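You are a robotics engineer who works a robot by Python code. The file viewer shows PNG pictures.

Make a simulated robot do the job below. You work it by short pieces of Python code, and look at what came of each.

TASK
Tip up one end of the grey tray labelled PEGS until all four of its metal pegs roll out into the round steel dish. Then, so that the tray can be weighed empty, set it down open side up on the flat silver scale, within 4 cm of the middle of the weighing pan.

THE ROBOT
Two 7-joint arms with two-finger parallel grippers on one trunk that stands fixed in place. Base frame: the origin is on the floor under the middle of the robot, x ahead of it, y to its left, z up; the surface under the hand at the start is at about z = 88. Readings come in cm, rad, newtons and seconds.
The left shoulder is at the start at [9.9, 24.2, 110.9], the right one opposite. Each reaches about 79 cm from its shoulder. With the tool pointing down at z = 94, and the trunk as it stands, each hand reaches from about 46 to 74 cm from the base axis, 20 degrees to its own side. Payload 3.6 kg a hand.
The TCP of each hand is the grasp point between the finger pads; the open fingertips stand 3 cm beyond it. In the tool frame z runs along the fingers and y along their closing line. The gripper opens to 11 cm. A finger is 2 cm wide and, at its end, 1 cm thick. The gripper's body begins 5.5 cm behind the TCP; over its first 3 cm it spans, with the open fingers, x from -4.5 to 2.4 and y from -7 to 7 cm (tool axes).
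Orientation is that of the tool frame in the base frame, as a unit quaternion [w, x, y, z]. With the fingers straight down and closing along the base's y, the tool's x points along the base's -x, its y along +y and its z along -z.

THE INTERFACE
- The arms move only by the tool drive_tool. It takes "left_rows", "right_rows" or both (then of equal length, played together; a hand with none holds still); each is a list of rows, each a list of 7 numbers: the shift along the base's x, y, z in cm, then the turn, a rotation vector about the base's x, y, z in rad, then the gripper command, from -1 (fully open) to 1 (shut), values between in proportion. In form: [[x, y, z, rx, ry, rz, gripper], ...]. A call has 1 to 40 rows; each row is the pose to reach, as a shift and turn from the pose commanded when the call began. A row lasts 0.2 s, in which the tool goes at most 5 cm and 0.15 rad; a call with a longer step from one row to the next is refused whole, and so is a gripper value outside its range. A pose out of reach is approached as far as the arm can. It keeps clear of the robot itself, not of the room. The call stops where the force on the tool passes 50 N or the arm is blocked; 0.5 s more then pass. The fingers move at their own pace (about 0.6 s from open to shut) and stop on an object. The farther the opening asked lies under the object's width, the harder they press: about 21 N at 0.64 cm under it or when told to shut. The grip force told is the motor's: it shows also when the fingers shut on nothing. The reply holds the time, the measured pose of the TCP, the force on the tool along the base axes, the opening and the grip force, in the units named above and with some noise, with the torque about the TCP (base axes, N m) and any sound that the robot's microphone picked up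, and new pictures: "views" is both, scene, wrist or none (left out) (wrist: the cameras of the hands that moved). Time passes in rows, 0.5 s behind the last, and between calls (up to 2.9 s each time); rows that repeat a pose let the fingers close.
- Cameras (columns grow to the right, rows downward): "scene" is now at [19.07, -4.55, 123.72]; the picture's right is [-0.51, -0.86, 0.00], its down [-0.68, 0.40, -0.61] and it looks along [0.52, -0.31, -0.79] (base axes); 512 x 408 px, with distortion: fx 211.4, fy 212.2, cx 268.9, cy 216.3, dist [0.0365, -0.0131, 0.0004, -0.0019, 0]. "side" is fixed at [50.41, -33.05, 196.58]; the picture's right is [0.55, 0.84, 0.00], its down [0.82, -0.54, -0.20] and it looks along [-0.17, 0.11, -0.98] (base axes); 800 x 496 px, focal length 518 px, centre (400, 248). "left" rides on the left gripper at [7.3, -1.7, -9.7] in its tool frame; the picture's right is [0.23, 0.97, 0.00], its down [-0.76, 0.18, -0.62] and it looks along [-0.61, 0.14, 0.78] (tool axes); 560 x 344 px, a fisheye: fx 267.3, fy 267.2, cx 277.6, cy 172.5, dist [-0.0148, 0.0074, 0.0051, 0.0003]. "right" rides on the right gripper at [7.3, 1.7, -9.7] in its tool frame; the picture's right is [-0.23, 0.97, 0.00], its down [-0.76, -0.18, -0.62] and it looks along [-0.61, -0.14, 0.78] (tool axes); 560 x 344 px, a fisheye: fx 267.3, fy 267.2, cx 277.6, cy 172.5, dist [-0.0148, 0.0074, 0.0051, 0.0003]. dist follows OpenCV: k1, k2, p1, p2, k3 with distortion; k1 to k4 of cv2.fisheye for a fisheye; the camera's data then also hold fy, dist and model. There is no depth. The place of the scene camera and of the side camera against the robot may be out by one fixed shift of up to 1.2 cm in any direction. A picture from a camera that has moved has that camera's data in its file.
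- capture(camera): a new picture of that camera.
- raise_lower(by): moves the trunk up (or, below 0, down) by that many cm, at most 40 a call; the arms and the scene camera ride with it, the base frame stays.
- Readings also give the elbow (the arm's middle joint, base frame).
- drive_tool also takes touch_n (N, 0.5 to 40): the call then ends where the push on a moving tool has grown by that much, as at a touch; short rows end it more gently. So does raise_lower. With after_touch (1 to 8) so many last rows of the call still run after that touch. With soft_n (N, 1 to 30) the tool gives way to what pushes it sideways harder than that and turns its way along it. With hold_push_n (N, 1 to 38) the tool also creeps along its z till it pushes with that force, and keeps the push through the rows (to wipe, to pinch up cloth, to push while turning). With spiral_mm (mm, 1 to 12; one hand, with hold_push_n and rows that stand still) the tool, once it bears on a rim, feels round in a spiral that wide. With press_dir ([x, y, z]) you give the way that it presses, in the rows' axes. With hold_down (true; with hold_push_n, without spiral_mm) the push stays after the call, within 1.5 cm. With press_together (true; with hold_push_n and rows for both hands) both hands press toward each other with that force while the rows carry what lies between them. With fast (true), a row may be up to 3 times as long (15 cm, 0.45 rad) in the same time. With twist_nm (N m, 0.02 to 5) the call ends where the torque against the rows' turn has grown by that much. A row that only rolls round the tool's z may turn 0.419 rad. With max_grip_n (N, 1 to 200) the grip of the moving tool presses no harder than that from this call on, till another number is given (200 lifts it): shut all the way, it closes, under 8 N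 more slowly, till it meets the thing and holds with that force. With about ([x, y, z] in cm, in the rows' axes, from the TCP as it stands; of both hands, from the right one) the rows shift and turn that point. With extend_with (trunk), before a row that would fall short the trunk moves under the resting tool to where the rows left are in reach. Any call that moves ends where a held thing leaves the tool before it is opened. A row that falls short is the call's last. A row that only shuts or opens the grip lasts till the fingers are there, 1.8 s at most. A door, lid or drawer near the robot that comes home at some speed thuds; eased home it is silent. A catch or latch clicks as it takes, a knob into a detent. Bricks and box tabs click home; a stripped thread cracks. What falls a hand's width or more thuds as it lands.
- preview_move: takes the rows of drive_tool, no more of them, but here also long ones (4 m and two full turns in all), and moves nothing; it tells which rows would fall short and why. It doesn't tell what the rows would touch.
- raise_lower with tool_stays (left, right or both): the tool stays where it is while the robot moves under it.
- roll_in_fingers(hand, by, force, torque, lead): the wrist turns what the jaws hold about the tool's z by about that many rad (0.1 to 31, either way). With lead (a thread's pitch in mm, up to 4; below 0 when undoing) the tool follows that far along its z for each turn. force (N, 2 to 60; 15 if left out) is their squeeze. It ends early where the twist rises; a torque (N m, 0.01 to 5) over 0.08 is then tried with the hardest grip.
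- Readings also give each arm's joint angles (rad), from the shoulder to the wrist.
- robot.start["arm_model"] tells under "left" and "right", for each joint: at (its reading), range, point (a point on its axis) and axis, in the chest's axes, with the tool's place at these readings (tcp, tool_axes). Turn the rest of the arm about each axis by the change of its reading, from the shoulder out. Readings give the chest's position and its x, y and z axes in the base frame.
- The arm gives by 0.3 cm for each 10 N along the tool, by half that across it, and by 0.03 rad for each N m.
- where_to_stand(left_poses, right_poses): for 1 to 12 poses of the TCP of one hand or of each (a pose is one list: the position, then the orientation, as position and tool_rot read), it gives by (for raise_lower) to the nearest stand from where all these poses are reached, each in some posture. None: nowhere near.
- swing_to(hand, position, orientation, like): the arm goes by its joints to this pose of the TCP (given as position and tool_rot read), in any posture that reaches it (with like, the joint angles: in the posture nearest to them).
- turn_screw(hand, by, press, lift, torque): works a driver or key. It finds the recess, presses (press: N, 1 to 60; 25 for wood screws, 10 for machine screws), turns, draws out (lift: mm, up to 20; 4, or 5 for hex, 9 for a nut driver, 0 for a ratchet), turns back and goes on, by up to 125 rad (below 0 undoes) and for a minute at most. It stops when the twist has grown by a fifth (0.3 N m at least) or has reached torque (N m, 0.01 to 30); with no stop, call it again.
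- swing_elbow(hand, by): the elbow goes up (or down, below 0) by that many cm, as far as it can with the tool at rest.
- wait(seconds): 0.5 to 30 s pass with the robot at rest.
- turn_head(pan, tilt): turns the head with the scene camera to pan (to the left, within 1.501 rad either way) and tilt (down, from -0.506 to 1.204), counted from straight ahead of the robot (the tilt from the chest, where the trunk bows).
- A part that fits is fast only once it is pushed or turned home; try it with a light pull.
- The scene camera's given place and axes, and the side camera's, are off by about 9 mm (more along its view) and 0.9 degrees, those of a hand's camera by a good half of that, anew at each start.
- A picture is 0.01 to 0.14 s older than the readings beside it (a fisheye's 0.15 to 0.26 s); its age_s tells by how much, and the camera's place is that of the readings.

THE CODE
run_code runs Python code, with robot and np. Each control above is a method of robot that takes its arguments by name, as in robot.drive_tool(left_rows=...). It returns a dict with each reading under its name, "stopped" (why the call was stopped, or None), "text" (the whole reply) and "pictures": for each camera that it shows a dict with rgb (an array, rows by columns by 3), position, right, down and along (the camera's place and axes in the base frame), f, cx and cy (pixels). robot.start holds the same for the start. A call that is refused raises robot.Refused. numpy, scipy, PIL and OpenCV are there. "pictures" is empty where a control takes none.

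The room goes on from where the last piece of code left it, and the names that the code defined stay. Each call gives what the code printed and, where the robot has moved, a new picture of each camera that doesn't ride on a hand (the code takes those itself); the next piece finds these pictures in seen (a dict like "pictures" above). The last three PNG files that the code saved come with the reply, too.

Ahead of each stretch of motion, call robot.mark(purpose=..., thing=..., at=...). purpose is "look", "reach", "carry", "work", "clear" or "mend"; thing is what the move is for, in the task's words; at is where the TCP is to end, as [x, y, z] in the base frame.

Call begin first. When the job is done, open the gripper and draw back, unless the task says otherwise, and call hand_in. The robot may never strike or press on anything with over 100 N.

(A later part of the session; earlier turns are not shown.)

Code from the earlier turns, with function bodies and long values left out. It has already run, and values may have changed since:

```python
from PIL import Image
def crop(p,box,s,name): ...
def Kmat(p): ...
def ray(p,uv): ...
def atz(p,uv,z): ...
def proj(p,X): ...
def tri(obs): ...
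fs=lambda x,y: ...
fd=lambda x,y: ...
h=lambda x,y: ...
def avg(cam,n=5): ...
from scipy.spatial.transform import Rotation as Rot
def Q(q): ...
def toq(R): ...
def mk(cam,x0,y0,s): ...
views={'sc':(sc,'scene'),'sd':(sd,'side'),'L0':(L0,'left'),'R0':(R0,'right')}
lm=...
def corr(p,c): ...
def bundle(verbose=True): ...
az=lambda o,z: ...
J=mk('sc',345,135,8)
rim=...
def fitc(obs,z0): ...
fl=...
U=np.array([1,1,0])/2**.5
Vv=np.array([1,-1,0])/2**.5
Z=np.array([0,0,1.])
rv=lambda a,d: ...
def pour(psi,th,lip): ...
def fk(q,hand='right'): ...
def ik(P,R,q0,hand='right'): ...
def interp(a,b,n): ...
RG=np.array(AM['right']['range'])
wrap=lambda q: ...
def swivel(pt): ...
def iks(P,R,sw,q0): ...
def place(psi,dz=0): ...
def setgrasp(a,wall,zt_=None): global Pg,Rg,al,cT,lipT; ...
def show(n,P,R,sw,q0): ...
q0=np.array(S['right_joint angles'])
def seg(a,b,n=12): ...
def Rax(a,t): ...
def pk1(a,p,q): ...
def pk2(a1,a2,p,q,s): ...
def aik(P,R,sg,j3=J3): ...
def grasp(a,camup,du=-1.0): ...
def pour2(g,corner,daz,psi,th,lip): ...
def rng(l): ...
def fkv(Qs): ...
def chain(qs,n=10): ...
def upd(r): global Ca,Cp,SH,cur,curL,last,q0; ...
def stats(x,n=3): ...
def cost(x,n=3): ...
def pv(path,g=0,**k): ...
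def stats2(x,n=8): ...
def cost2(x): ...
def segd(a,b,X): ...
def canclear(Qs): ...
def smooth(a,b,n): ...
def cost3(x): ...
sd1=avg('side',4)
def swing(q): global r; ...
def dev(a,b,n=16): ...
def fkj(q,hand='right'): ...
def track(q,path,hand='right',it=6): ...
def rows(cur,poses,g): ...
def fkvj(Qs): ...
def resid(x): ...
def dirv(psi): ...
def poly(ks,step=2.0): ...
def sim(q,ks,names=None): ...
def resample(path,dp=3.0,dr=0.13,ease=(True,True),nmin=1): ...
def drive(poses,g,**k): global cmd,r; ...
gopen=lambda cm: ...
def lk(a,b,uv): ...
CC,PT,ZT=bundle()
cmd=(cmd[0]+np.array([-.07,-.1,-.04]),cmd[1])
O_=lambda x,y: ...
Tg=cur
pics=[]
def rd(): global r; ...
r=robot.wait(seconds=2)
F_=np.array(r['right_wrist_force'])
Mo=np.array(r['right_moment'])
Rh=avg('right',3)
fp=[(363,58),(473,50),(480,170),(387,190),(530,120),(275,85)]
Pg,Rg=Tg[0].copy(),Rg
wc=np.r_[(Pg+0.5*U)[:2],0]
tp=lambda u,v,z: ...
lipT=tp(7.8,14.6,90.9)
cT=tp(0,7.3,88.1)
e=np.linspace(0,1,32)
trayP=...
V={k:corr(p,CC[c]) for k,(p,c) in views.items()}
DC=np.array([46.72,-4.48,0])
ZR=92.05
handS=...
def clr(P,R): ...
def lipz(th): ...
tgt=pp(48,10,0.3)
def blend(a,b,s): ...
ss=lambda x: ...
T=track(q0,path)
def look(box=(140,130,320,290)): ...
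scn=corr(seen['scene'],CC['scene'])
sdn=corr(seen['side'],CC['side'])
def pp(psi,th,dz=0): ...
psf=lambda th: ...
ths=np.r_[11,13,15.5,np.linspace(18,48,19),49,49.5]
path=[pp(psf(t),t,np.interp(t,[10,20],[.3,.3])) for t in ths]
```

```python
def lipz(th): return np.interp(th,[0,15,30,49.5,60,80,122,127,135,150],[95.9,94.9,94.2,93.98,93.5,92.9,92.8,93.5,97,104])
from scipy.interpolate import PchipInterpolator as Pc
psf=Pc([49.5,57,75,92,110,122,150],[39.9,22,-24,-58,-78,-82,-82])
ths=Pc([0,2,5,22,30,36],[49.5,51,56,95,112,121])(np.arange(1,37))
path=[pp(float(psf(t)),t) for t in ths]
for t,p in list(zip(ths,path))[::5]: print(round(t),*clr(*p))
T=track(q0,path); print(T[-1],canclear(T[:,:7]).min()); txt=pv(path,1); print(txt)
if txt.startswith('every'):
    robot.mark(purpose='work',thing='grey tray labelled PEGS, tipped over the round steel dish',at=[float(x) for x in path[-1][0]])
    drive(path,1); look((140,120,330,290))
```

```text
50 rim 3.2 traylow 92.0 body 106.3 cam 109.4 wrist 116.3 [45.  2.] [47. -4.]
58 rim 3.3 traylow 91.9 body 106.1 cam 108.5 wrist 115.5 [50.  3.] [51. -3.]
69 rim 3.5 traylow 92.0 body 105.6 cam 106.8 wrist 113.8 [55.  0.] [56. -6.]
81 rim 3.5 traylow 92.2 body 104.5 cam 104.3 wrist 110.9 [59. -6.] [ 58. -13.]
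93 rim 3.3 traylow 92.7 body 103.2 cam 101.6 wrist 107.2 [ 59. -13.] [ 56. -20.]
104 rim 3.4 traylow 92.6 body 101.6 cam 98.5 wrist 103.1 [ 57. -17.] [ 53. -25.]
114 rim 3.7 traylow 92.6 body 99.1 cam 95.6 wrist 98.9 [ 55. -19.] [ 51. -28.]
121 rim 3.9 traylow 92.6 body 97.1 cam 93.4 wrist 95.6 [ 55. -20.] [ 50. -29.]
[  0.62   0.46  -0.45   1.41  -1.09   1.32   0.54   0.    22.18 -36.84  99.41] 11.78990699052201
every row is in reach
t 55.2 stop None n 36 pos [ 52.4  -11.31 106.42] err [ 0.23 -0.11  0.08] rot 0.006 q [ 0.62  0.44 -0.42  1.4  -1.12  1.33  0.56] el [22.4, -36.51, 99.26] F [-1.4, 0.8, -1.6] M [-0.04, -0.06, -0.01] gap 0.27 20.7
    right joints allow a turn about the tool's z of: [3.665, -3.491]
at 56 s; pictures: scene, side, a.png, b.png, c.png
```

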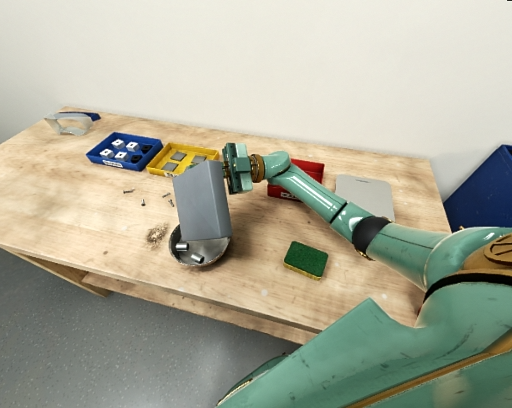

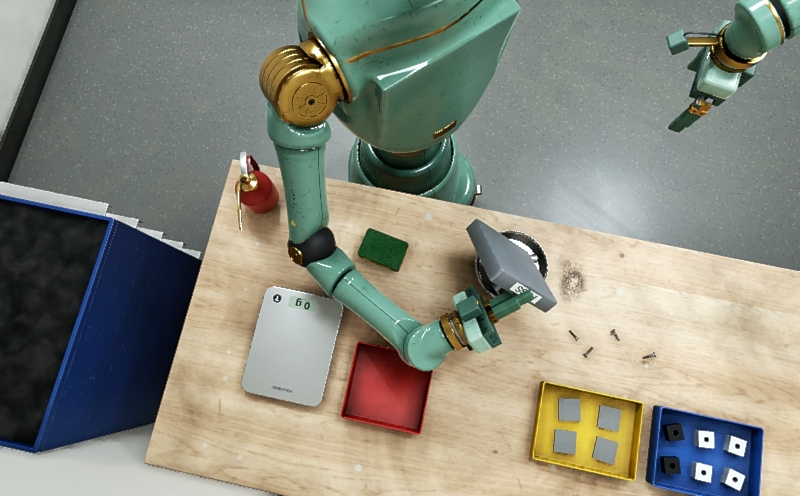

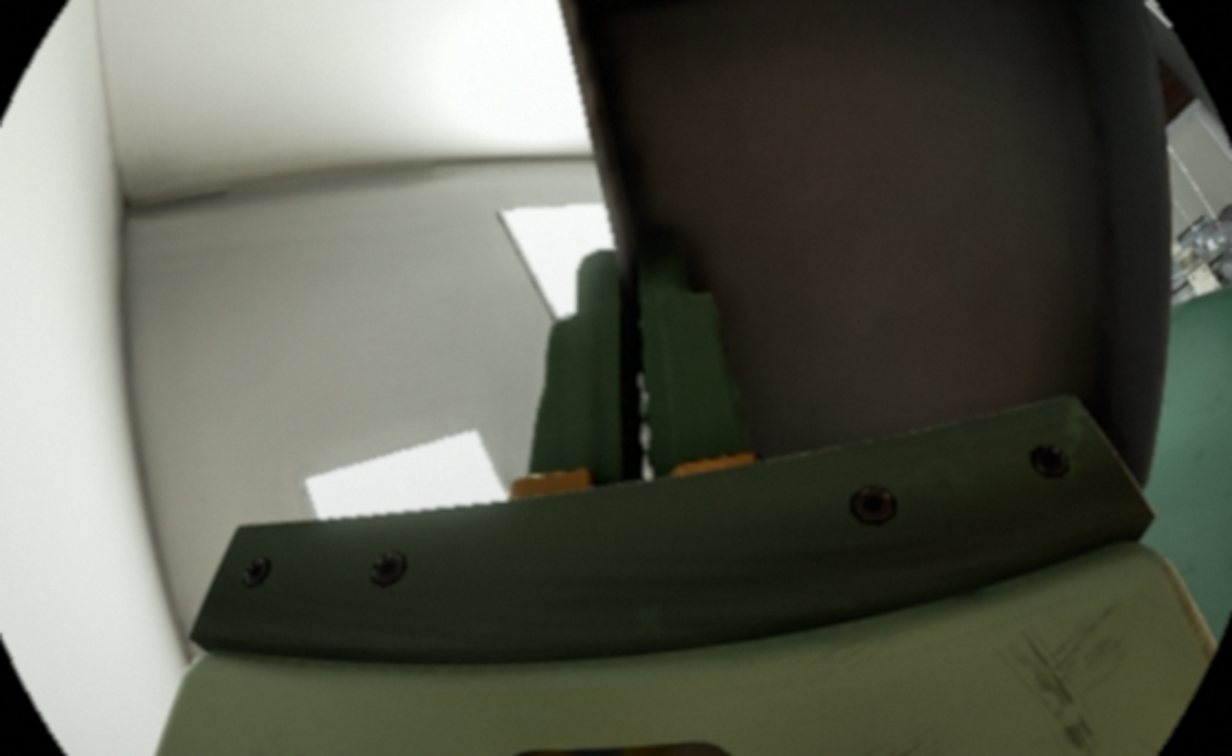

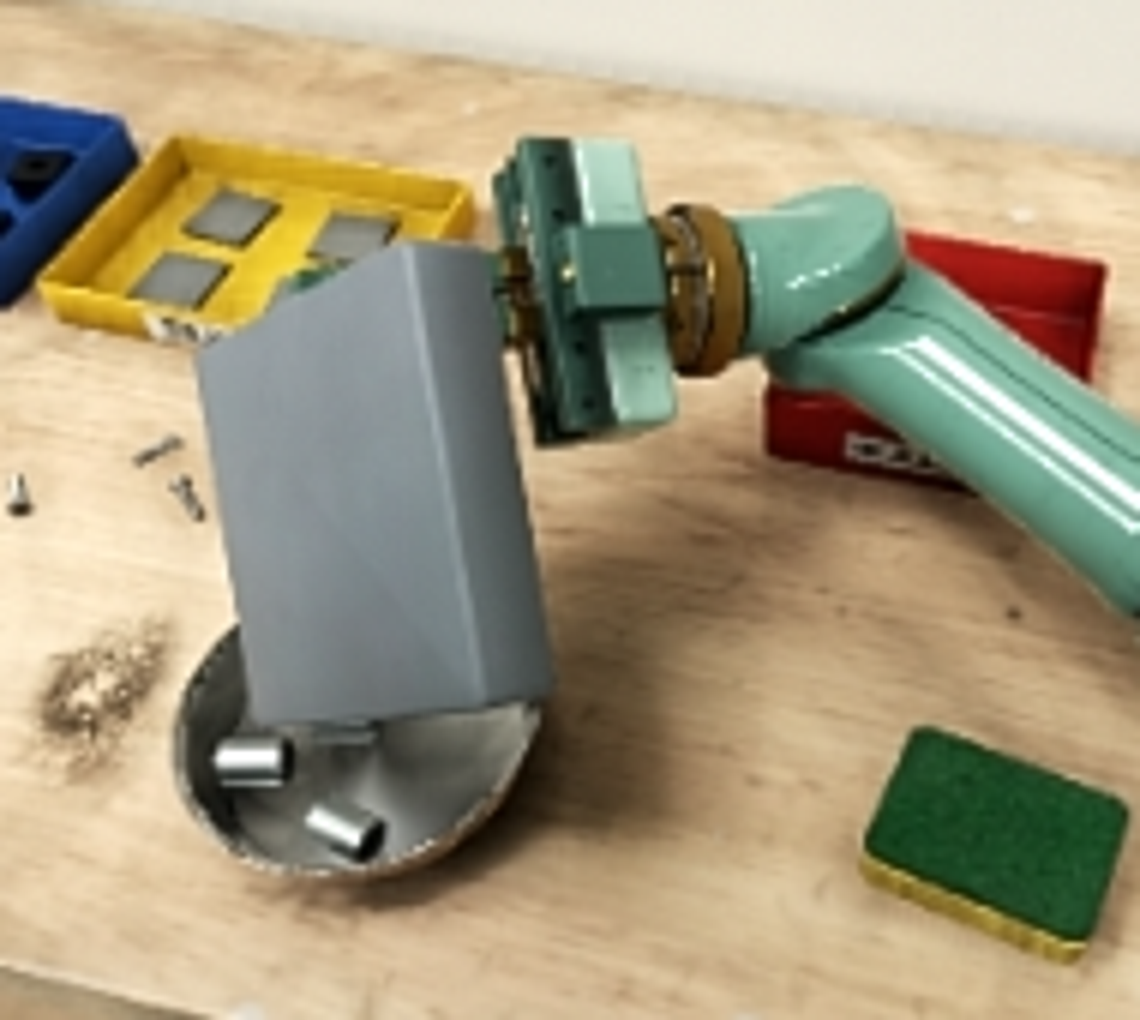

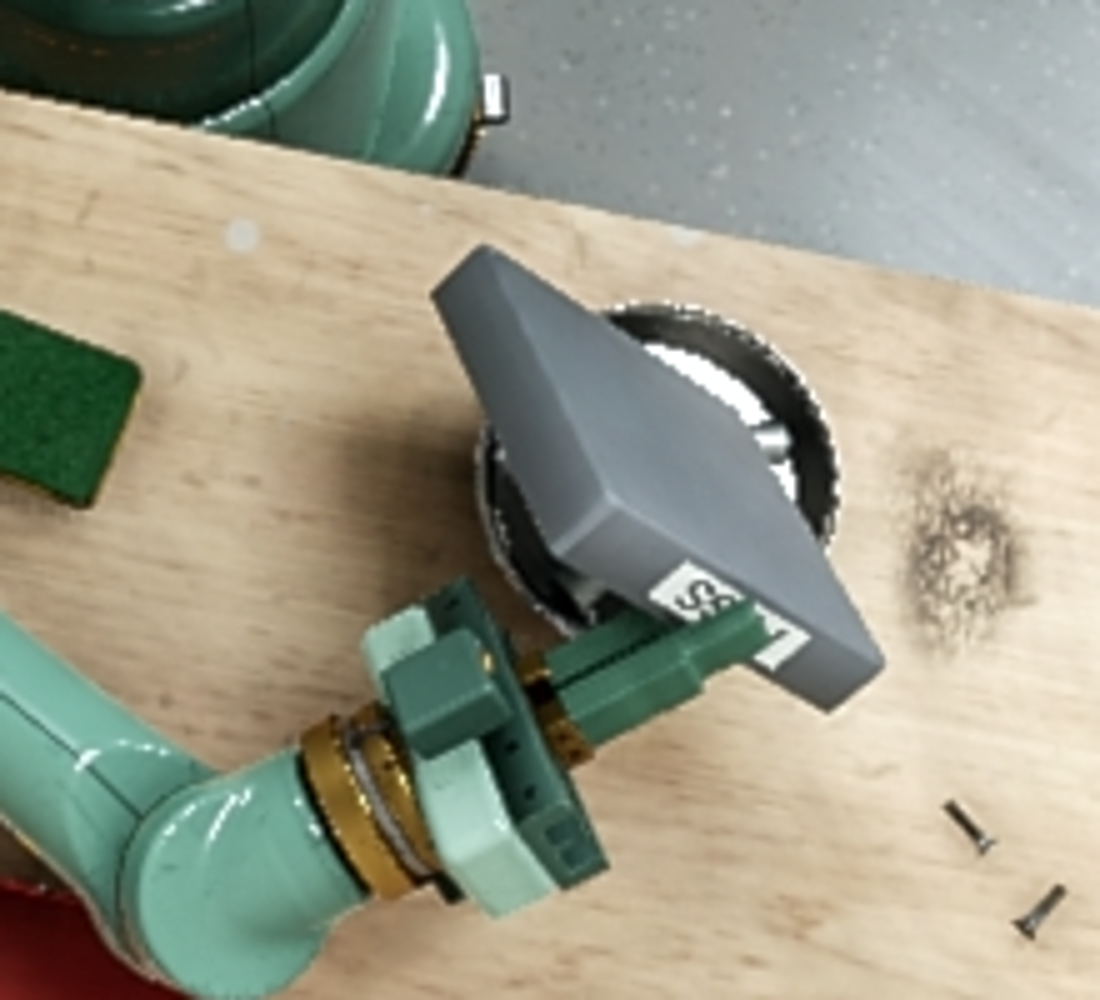

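```python
p=avg('right',6); im=(255*(np.clip(p['rgb'][:130,400:]/110.,0,1))**0.7).astype(np.uint8)
Image.fromarray(im).resize((960,780),Image.BICUBIC).save('a.png')
crop(avg('scene',4),(155,200,245,280),11,'b.png')
sd3=avg('side',4); crop(sd3,(225,270,365,420),7,'c.png')
```

```text
at 56 s; pictures: a.png, b.png, c.png
```

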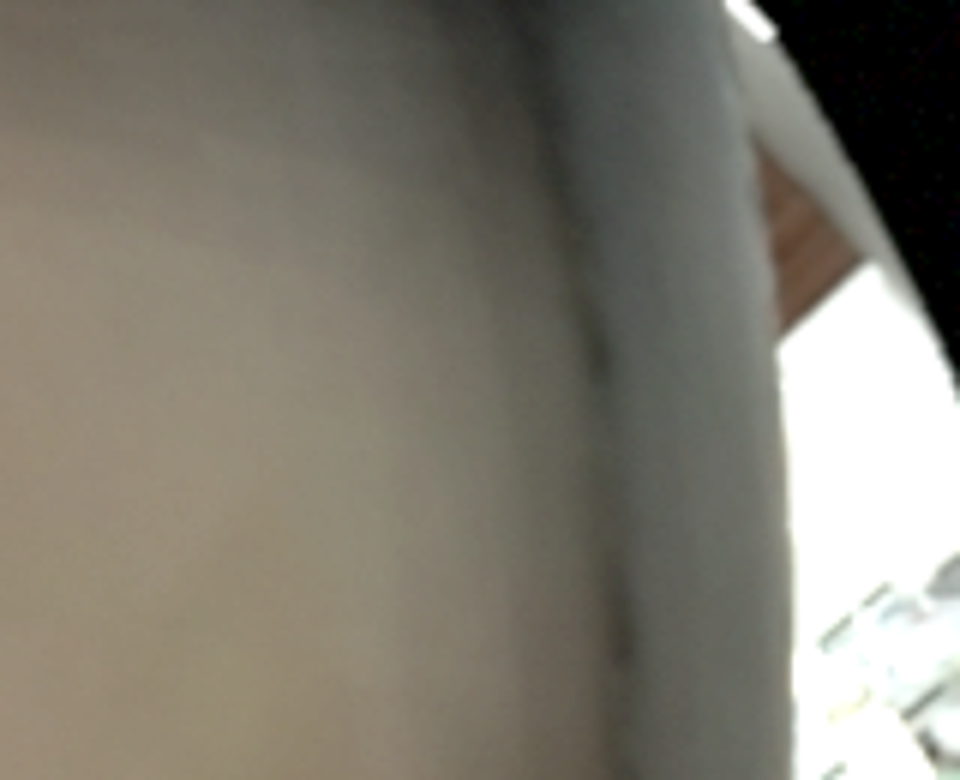

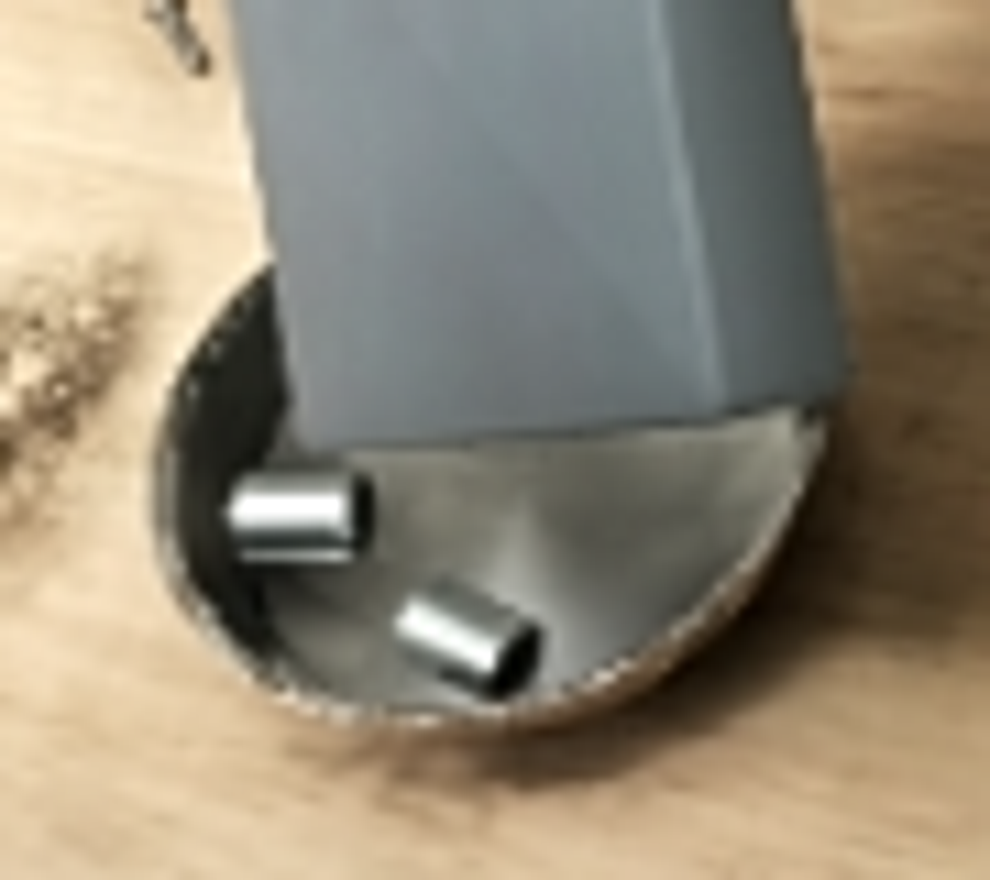

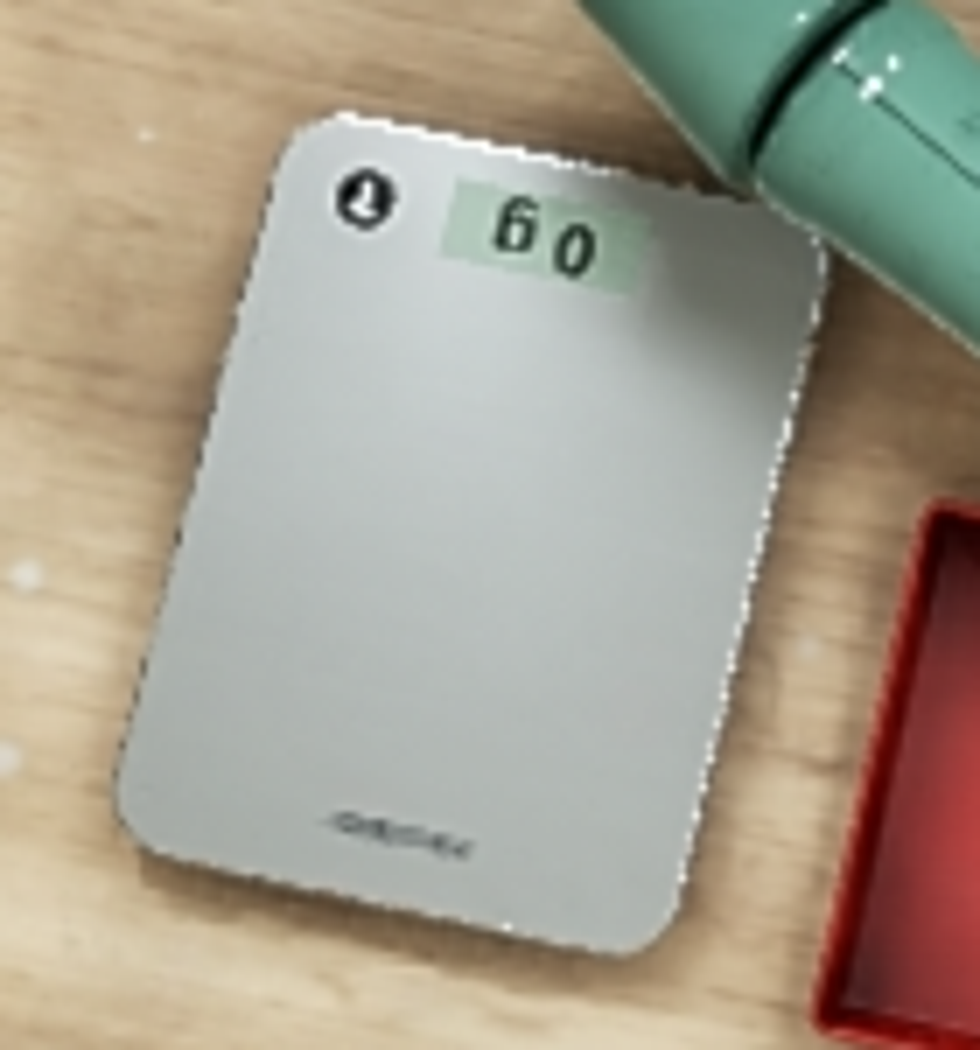

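```python
V['sd3']=corr(sd3,CC['side']); S_=mk('sd3',225,270,7)
cs=np.array([az(o,89.8) for o in (S_(291,103),S_(838,215),S_(665,965),S_(105,843))]); print(cs,cs.mean(0),np.degrees(np.arctan2(*(cs[2]-cs[1]+cs[3]-cs[0])[1::-1])))
bt=tri([(V['sd3'],S_(366,199)[1]),(V['sc'],J(682,622)[1])])[0]; ds=tri([(V['sd3'],S_(548,236)[1]),(V['sc'],J(460,590)[1])])[0]
SCc=np.r_[cs.mean(0)[:2],89.9]; print('button',bt,(bt-SCc)@U,(bt-SCc)@Vv,'display',ds,(ds-SCc)@Vv)
def place(psi,dz=0):
    R=rv(Z,psi)@Rg; return SCc+Vv*1.6+Z*dz-R@cT,R
over=place(0,3.0); print(over[0])
OBS=np.array([PT['redNL']+(PT['redNR']-PT['redNL'])*a+(PT['redFL']-PT['redNL'])*b for a in np.linspace(0,1,5) for b in np.linspace(0,1,5)])
def mkpath(n,h,kth,kps,kp):
    out=[]; c0=cmd[0]+cmd[1]@cT; c1=over[0]+over[1]@cT
    for s in np.arange(1,n+1)/n:
        R=rv(Z,-82*(1-ss(s/kps)))@rv([0,1,0],121*(1-ss(s/kth)))@Rg
        t=ss((s-kp)/(0.92-kp)); c=c0+(c1-c0)*t
        c[2]=Pc([0,.08,.4,.7,1],[c0[2],c0[2]+.5,h,h-1,c1[2]])(s)
        out.append((c-R@cT,R))
    return out
for h in (104,107):
  for kth,kps,kp in ((.6,.6,.1),(.6,.8,.1),(.8,.6,.1),(.8,.8,.1),(.7,.6,.2)):
    path=mkpath(36,h,kth,kps,kp); T=track(q0,path); rr=np.diff(np.vstack([np.zeros(7),rows(cmd,path,1)]),axis=0)
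    low=np.array([(P+trayP@R.T)[:,2].min() for P,R in path]); pt=fkv(T[:,:7])[2]
    arm=min(segd(pt[3][i:i+1],pt[5][i:i+1],P+trayP@R.T)[0] for i,(P,R) in enumerate(path))
    print(h,kth,kps,kp,'can %.1f mg %.2f err %.3f'%(canclear(T[:,:7]).min(),np.minimum(T[:,:7]-RG[:,0],RG[:,1]-T[:,:7]).min(),T[:,7].max()),'low %.1f arm %.1f'%(low[4:-3].min(),arm),'len %.0f step %.1f %.3f dq %.2f'%(np.linalg.norm(rr[:,:3],axis=1).sum(),np.linalg.norm(rr[:,:3],axis=1).max(),np.linalg.norm(rr[:,3:6],axis=1).max(),np.abs(np.diff(T[:,:7],axis=0)).max()),T[-1,:7],T[-1,8:])
```

```text
[[ 21.9  -49.02  89.8 ]
 [ 33.72 -37.12  89.8 ]
 [ 49.14 -52.55  89.8 ]
 [ 37.47 -64.25  89.8 ]] [ 35.56 -50.74  89.8 ] -44.68984059967753
button [ 25.61 -48.61  89.79] -5.525406113984129 -8.538957082316097 display [ 29.41 -44.7   89.61] -8.612096233203566
[ 31.17 -47.06  96.37]
104 0.6 0.6 0.1 can 10.7 mg 0.09 err 0.000 low 92.7 arm 16.1 len 59 step 2.9 0.186 dq 0.15 [ 1.3   1.87 -1.59  2.08 -1.71  1.05 -0.96] [  0.03 -54.87 125.32]
104 0.6 0.8 0.1 can 10.6 mg 0.07 err 0.000 low 92.7 arm 17.4 len 56 step 2.8 0.170 dq 0.16 [ 1.38  1.87 -1.65  2.08 -1.74  1.08 -0.96] [ -0.23 -54.86 124.7 ]
104 0.8 0.6 0.1 can 10.7 mg 0.26 err 0.000 low 92.7 arm 13.3 len 55 step 2.9 0.152 dq 0.14 [ 1.32  1.87 -1.6   2.08 -1.72  1.06 -0.96] [ -0.02 -54.87 125.22]
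104 0.8 0.8 0.1 can 10.8 mg 0.25 err 0.000 low 92.7 arm 15.2 len 53 step 2.8 0.140 dq 0.12 [ 1.26  1.87 -1.56  2.08 -1.7   1.04 -0.96] [  0.16 -54.87 125.63]
104 0.7 0.6 0.2 can 10.7 mg 0.13 err 0.000 low 92.7 arm 15.2 len 62 step 3.2 0.167 dq 0.16 [ 1.29  1.87 -1.58  2.08 -1.71  1.05 -0.96] [  0.08 -54.87 125.44]
107 0.6 0.6 0.1 can 10.6 mg 0.11 err 0.000 low 93.2 arm 15.6 len 63 step 2.9 0.186 dq 0.15 [ 1.37  1.87 -1.65  2.08 -1.74  1.08 -0.96] [ -0.2  -54.87 124.76]
107 0.6 0.8 0.1 can 10.5 mg 0.09 err 0.000 low 93.2 arm 16.8 len 61 step 2.8 0.170 dq 0.16 [ 1.46  1.87 -1.71  2.08 -1.76  1.11 -0.97] [ -0.46 -54.84 124.09]
107 0.8 0.6 0.1 can 10.5 mg 0.28 err 0.000 low 93.3 arm 12.7 len 60 step 2.9 0.152 dq 0.13 [ 1.41  1.87 -1.67  2.08 -1.75  1.09 -0.96] [ -0.32 -54.86 124.47]
107 0.8 0.8 0.1 can 10.6 mg 0.27 err 0.000 low 93.3 arm 14.6 len 58 step 2.8 0.140 dq 0.12 [ 1.36  1.87 -1.63  2.08 -1.73  1.07 -0.96] [ -0.16 -54.87 124.86]
107 0.7 0.6 0.2 can 10.6 mg 0.15 err 0.000 low 93.3 arm 14.7 len 66 step 3.2 0.167 dq 0.15 [ 1.36  1.87 -1.64  2.08 -1.73  1.07 -0.96] [ -0.17 -54.87 124.85]
at 56 s; pictures: none, as the robot has not moved
```

```python
path=mkpath(38,106,.8,.8,.1)
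OBS=np.array([PT['redNL']+(PT['redNR']-PT['redNL'])*a+(PT['redFL']-PT['redNL'])*b for a in np.linspace(0,1,12) for b in np.linspace(0,1,12)]); OBS[:,2]=92.4
dred=min(np.linalg.norm((P+trayP@R.T)[:,None]-OBS[None],axis=2).min() for P,R in path)
drim=min(float(clr(*p)[0].split()[1]) for p in path); txt=pv(path+[place(0)],1); print(dred,drim,txt)
if txt.startswith('every') and dred>2.5 and drim>2.5:
    robot.mark(purpose='carry',thing='grey tray labelled PEGS, to the flat silver scale',at=[float(x) for x in place(0)[0]])
    drive(path,1)
    crop(avg('right',1),(0,0,560,344),2.2,'a.png'); crop(avg('scene',2),(150,130,450,290),4.5,'b.png'); crop(avg('side',2),(460,220,560,320),8,'c.png')
```

```text
5.077715412393756 2.5 every row is in reach
at 56 s; pictures: scene, side
```

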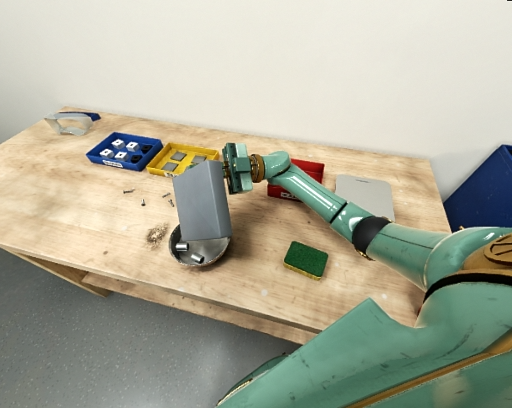

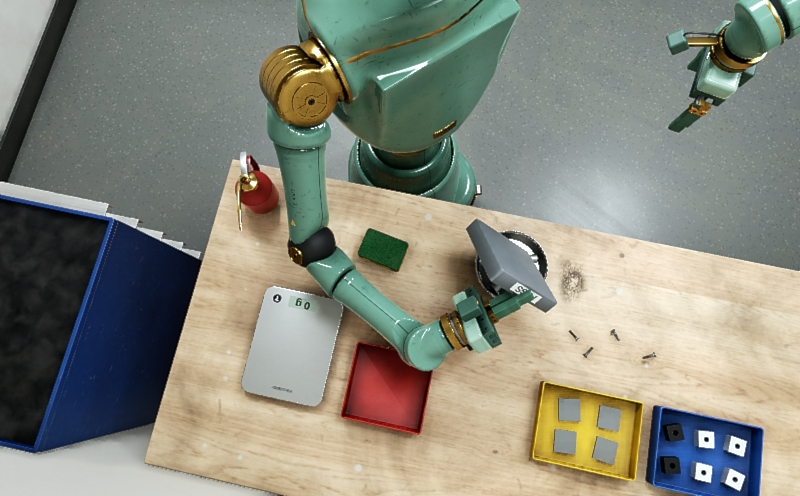

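```python
robot.mark(purpose='carry',thing='grey tray labelled PEGS, to the flat silver scale',at=[float(x) for x in place(0)[0]])
drive(path,1)
crop(avg('right',1),(0,0,560,344),2.2,'a.png'); crop(avg('scene',2),(150,130,450,290),4.5,'b.png'); crop(avg('side',2),(460,220,560,320),8,'c.png')
```

```text
t 64.3 stop None n 38 pos [ 31.35 -47.11  96.47] err [ 0.18 -0.05  0.1 ] rot 0.010 q [ 1.31  1.87 -1.58  2.08 -1.72  1.06 -0.95] el [0.0, -54.73, 125.33] F [-0.4, -0.3, -1.6] M [0.04, 0.05, 0.02] gap 0.27 20.6
    right joints allow a turn about the tool's z of: [4.014, -1.92]
at 64 s; pictures: scene, side, a.png, b.png, c.png
```

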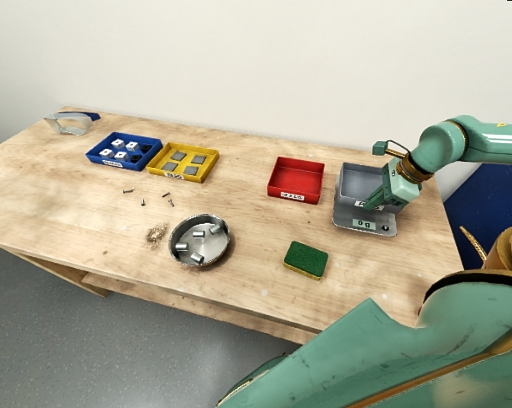

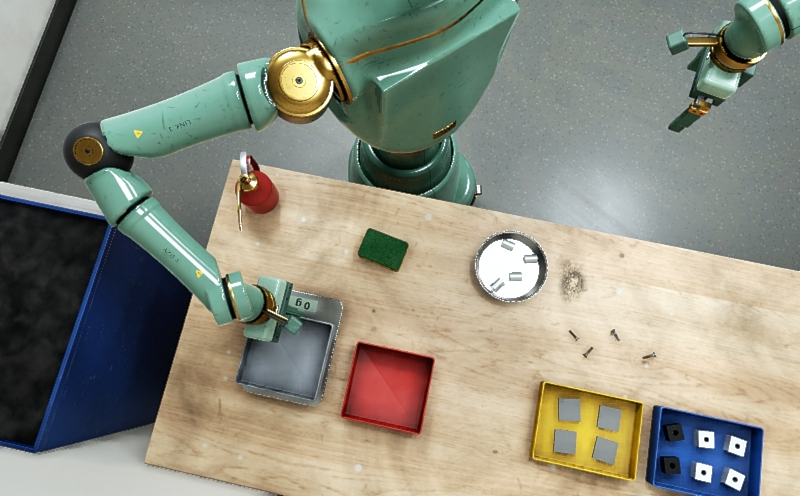

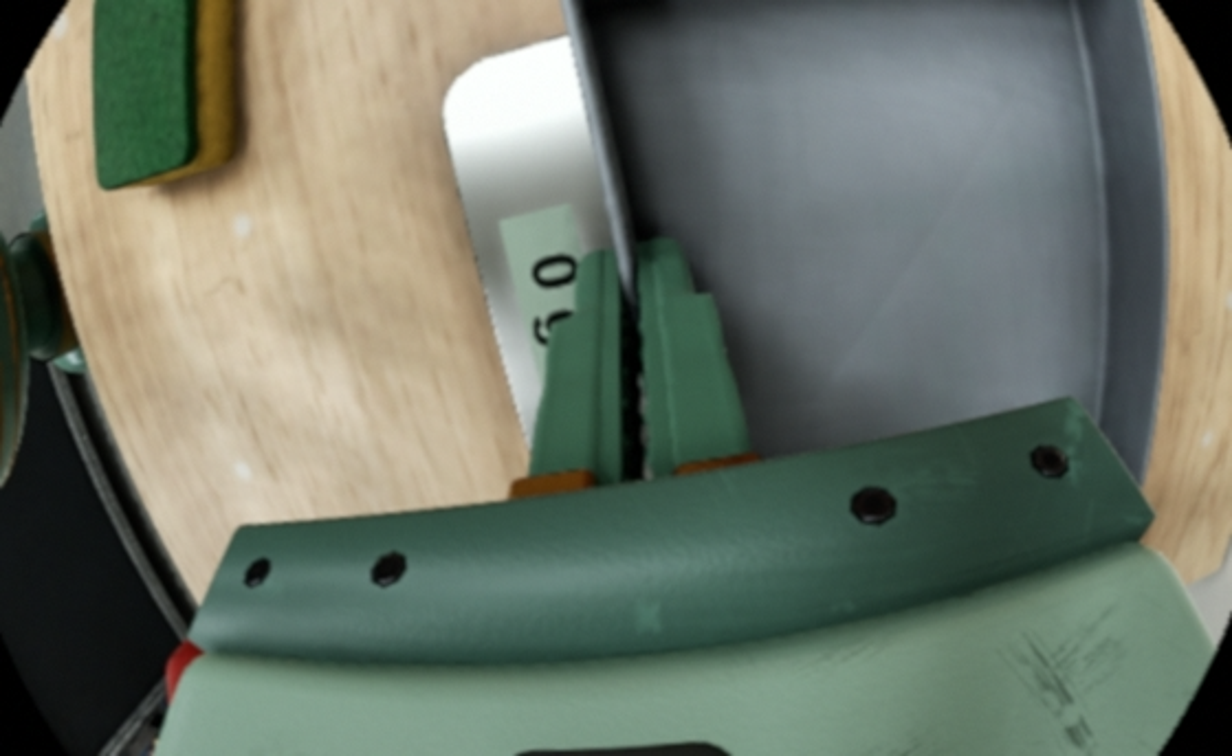

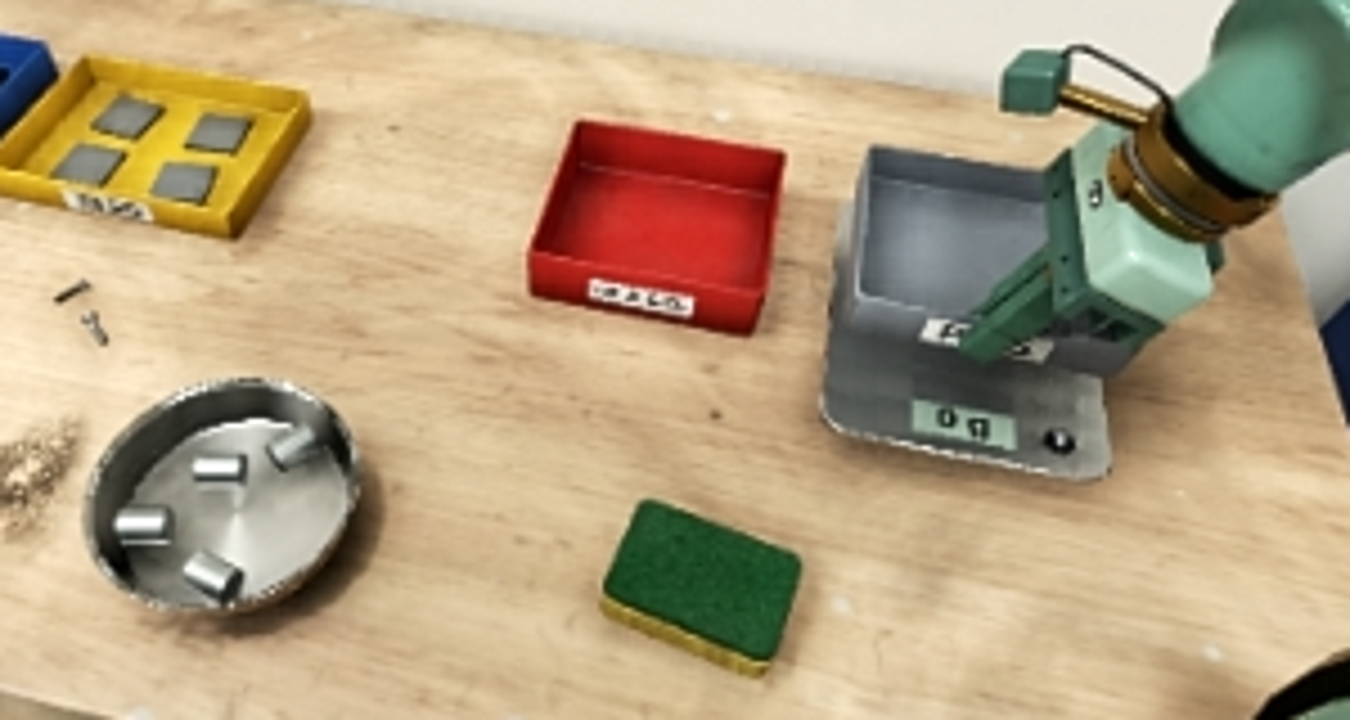

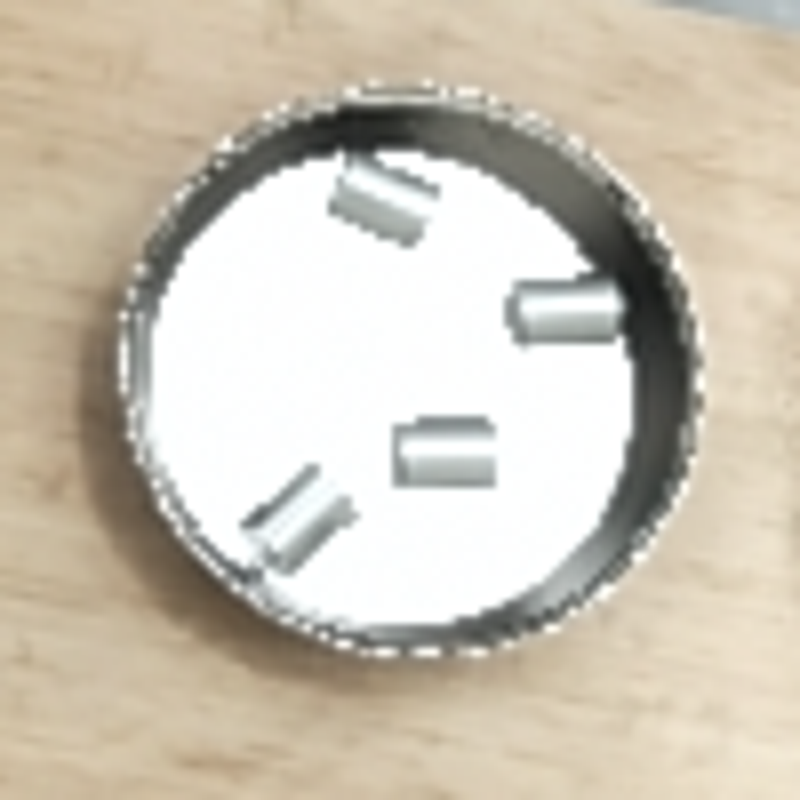

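```python
Pp=place(0)[0]
robot.mark(purpose='carry',thing='grey tray labelled PEGS, onto the weighing pan',at=[float(x) for x in Pp])
ps=[(np.r_[Pp[:2],z],Rg) for z in (95.6,94.7,94.15,93.85,93.65,93.5,93.38,93.26,93.14,93.02,92.9,92.78)]
drive(ps,1,touch_n=2.5)
crop(avg('right',1),(0,0,560,344),2.2,'a.png'); crop(avg('scene',2),(315,135,445,250),8,'b.png'); crop(avg('side',2),(215,265,365,420),6,'c.png')
```

```text
t 67.1 stop stopped in row 10 (right hand): the force on the tool changed by as much as was asked; the commanded pose now lies on the row's line, as far along as the tool got n 12 pos [ 31.36 -47.    93.37] err [0.19 0.06 0.59] rot 0.007 q [ 1.27  1.82 -1.65  2.05 -1.72  0.95 -0.92] el [1.52, -54.98, 124.62] F [0.3, 0.4, -1.0] M [0.02, 0.06, -0.04] gap 0.27 20.9
    right joints allow a turn about the tool's z of: [3.84, -2.094]
    stopped in row 10 (right hand): the force on the tool changed by as much as was asked; the commanded pose now lies on the row's line, as far along as the tool got
at 67 s; pictures: scene, side, a.png, b.png, c.png
```

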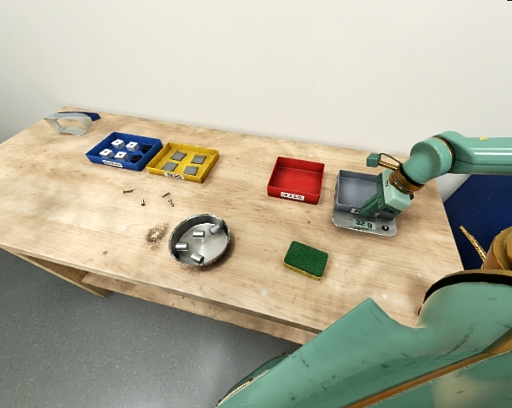

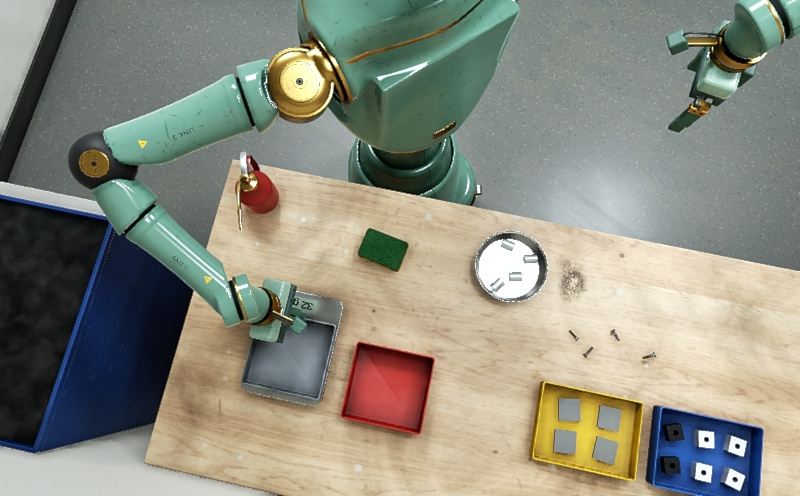

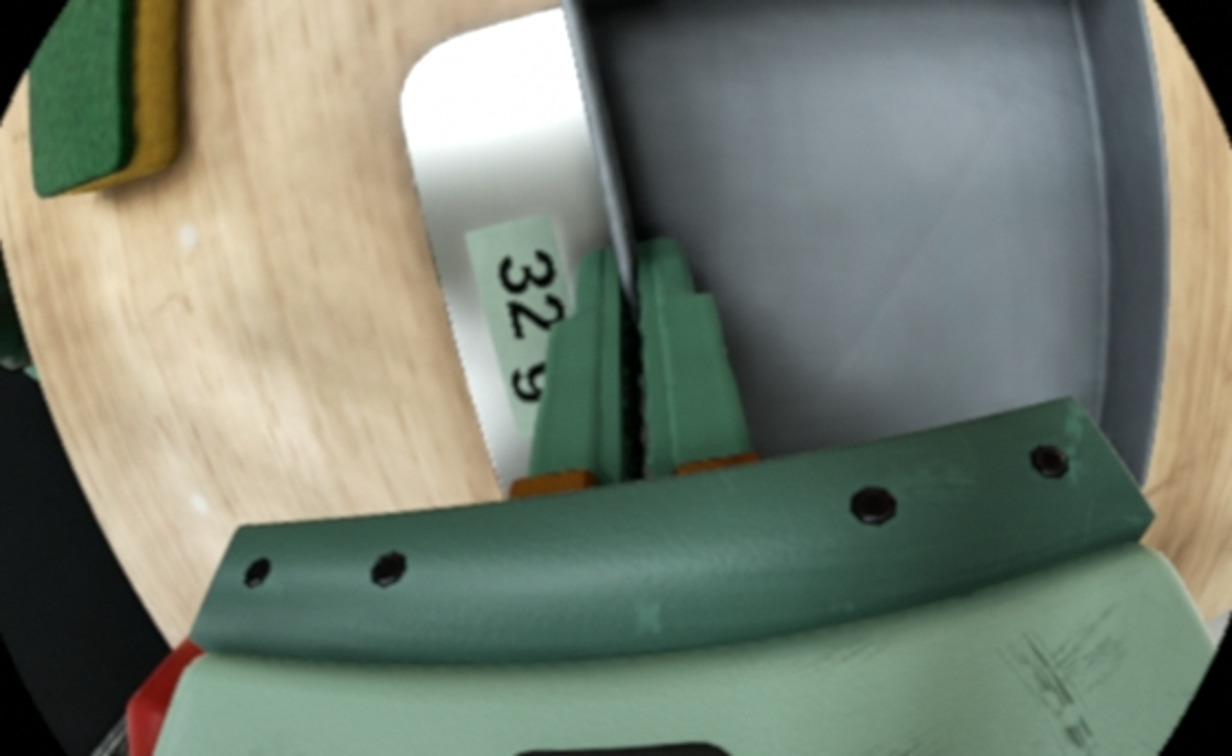

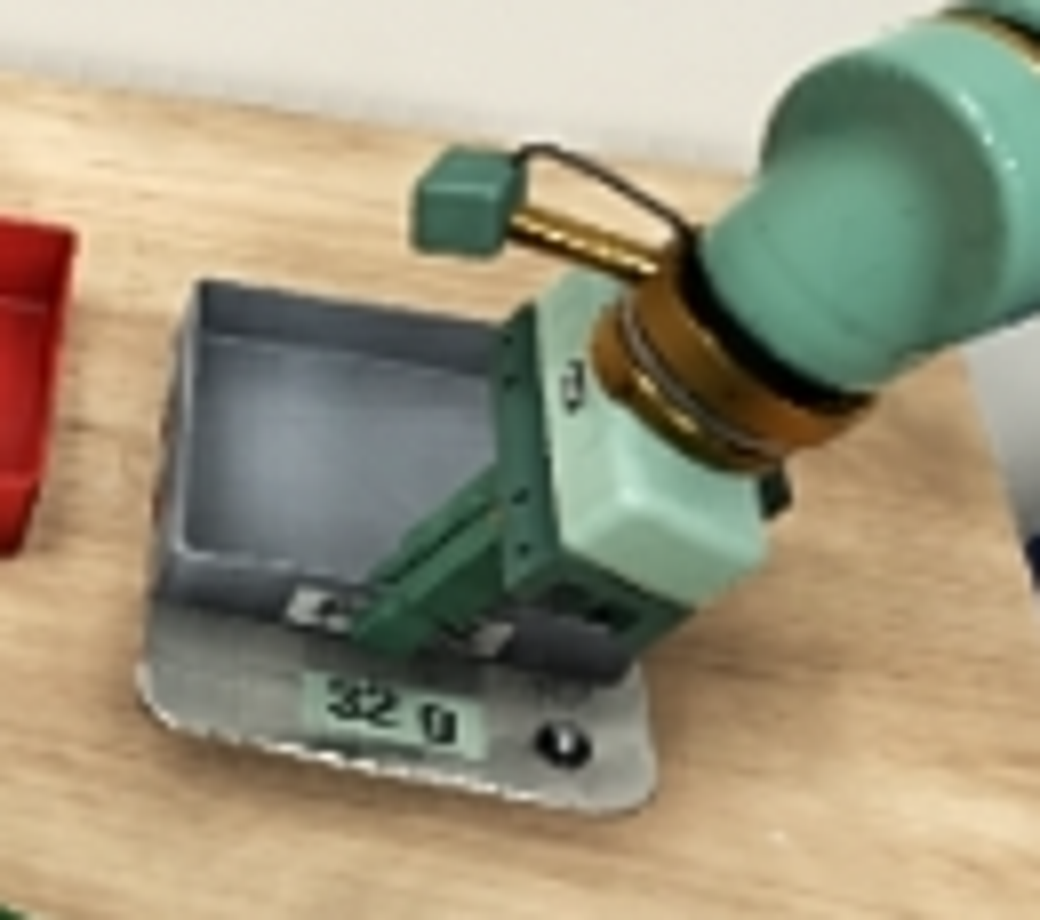

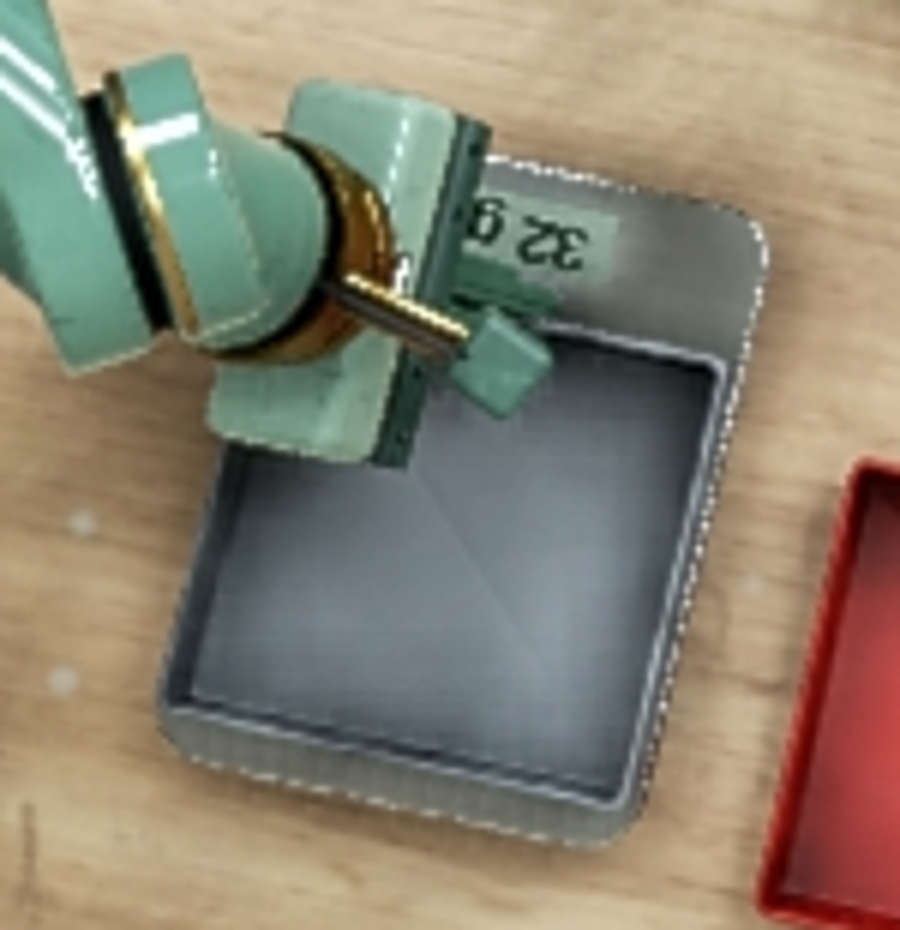

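```python
end=(cmd[0]+Z*17-U*4,cmd[1])
ps=[cmd]*2+smooth(cmd,end,9); gs=[gopen(3.5)]*6+[-1]*5
T=track(q0,ps); print(canclear(T[:,:7]).min(),pv(ps,gs))
robot.mark(purpose='clear',thing='grey tray labelled PEGS on the scale',at=[float(x) for x in end[0]])
drive(ps,gs)
r=robot.wait(seconds=1); upd(r)
scF=avg('scene',3); sdF=avg('side',3); RF=avg('right',2)
crop(RF,(0,0,560,344),2.4,'a.png'); crop(scF,(150,130,450,290),4.5,'b.png')
d=np.abs(sdF['rgb'].astype(float)/sdF['rgb'][400:,150:330].mean()-sd1['rgb']/sd1['rgb'][400:,150:330].mean())*400
Image.fromarray(np.clip(d,0,255).astype(np.uint8)).resize((1200,744)).save('c.png')
```

```text
9.470873033835483 every row is in reach
t 70.1 stop None n 11 pos [ 28.44 -49.82 110.33] err [-0.09  0.01 -0.04] rot 0.009 q [ 1.31  2.06 -1.18  2.08 -1.6   1.53 -1.22] el [-5.0, -52.87, 128.63] F [0.8, 0.6, -0.5] M [0.01, -0.03, 0.01] gap 11.01 0.1
    right joints allow a turn about the tool's z of: [4.189, -1.745]
at 71 s; pictures: scene, side, a.png, b.png, c.png
```

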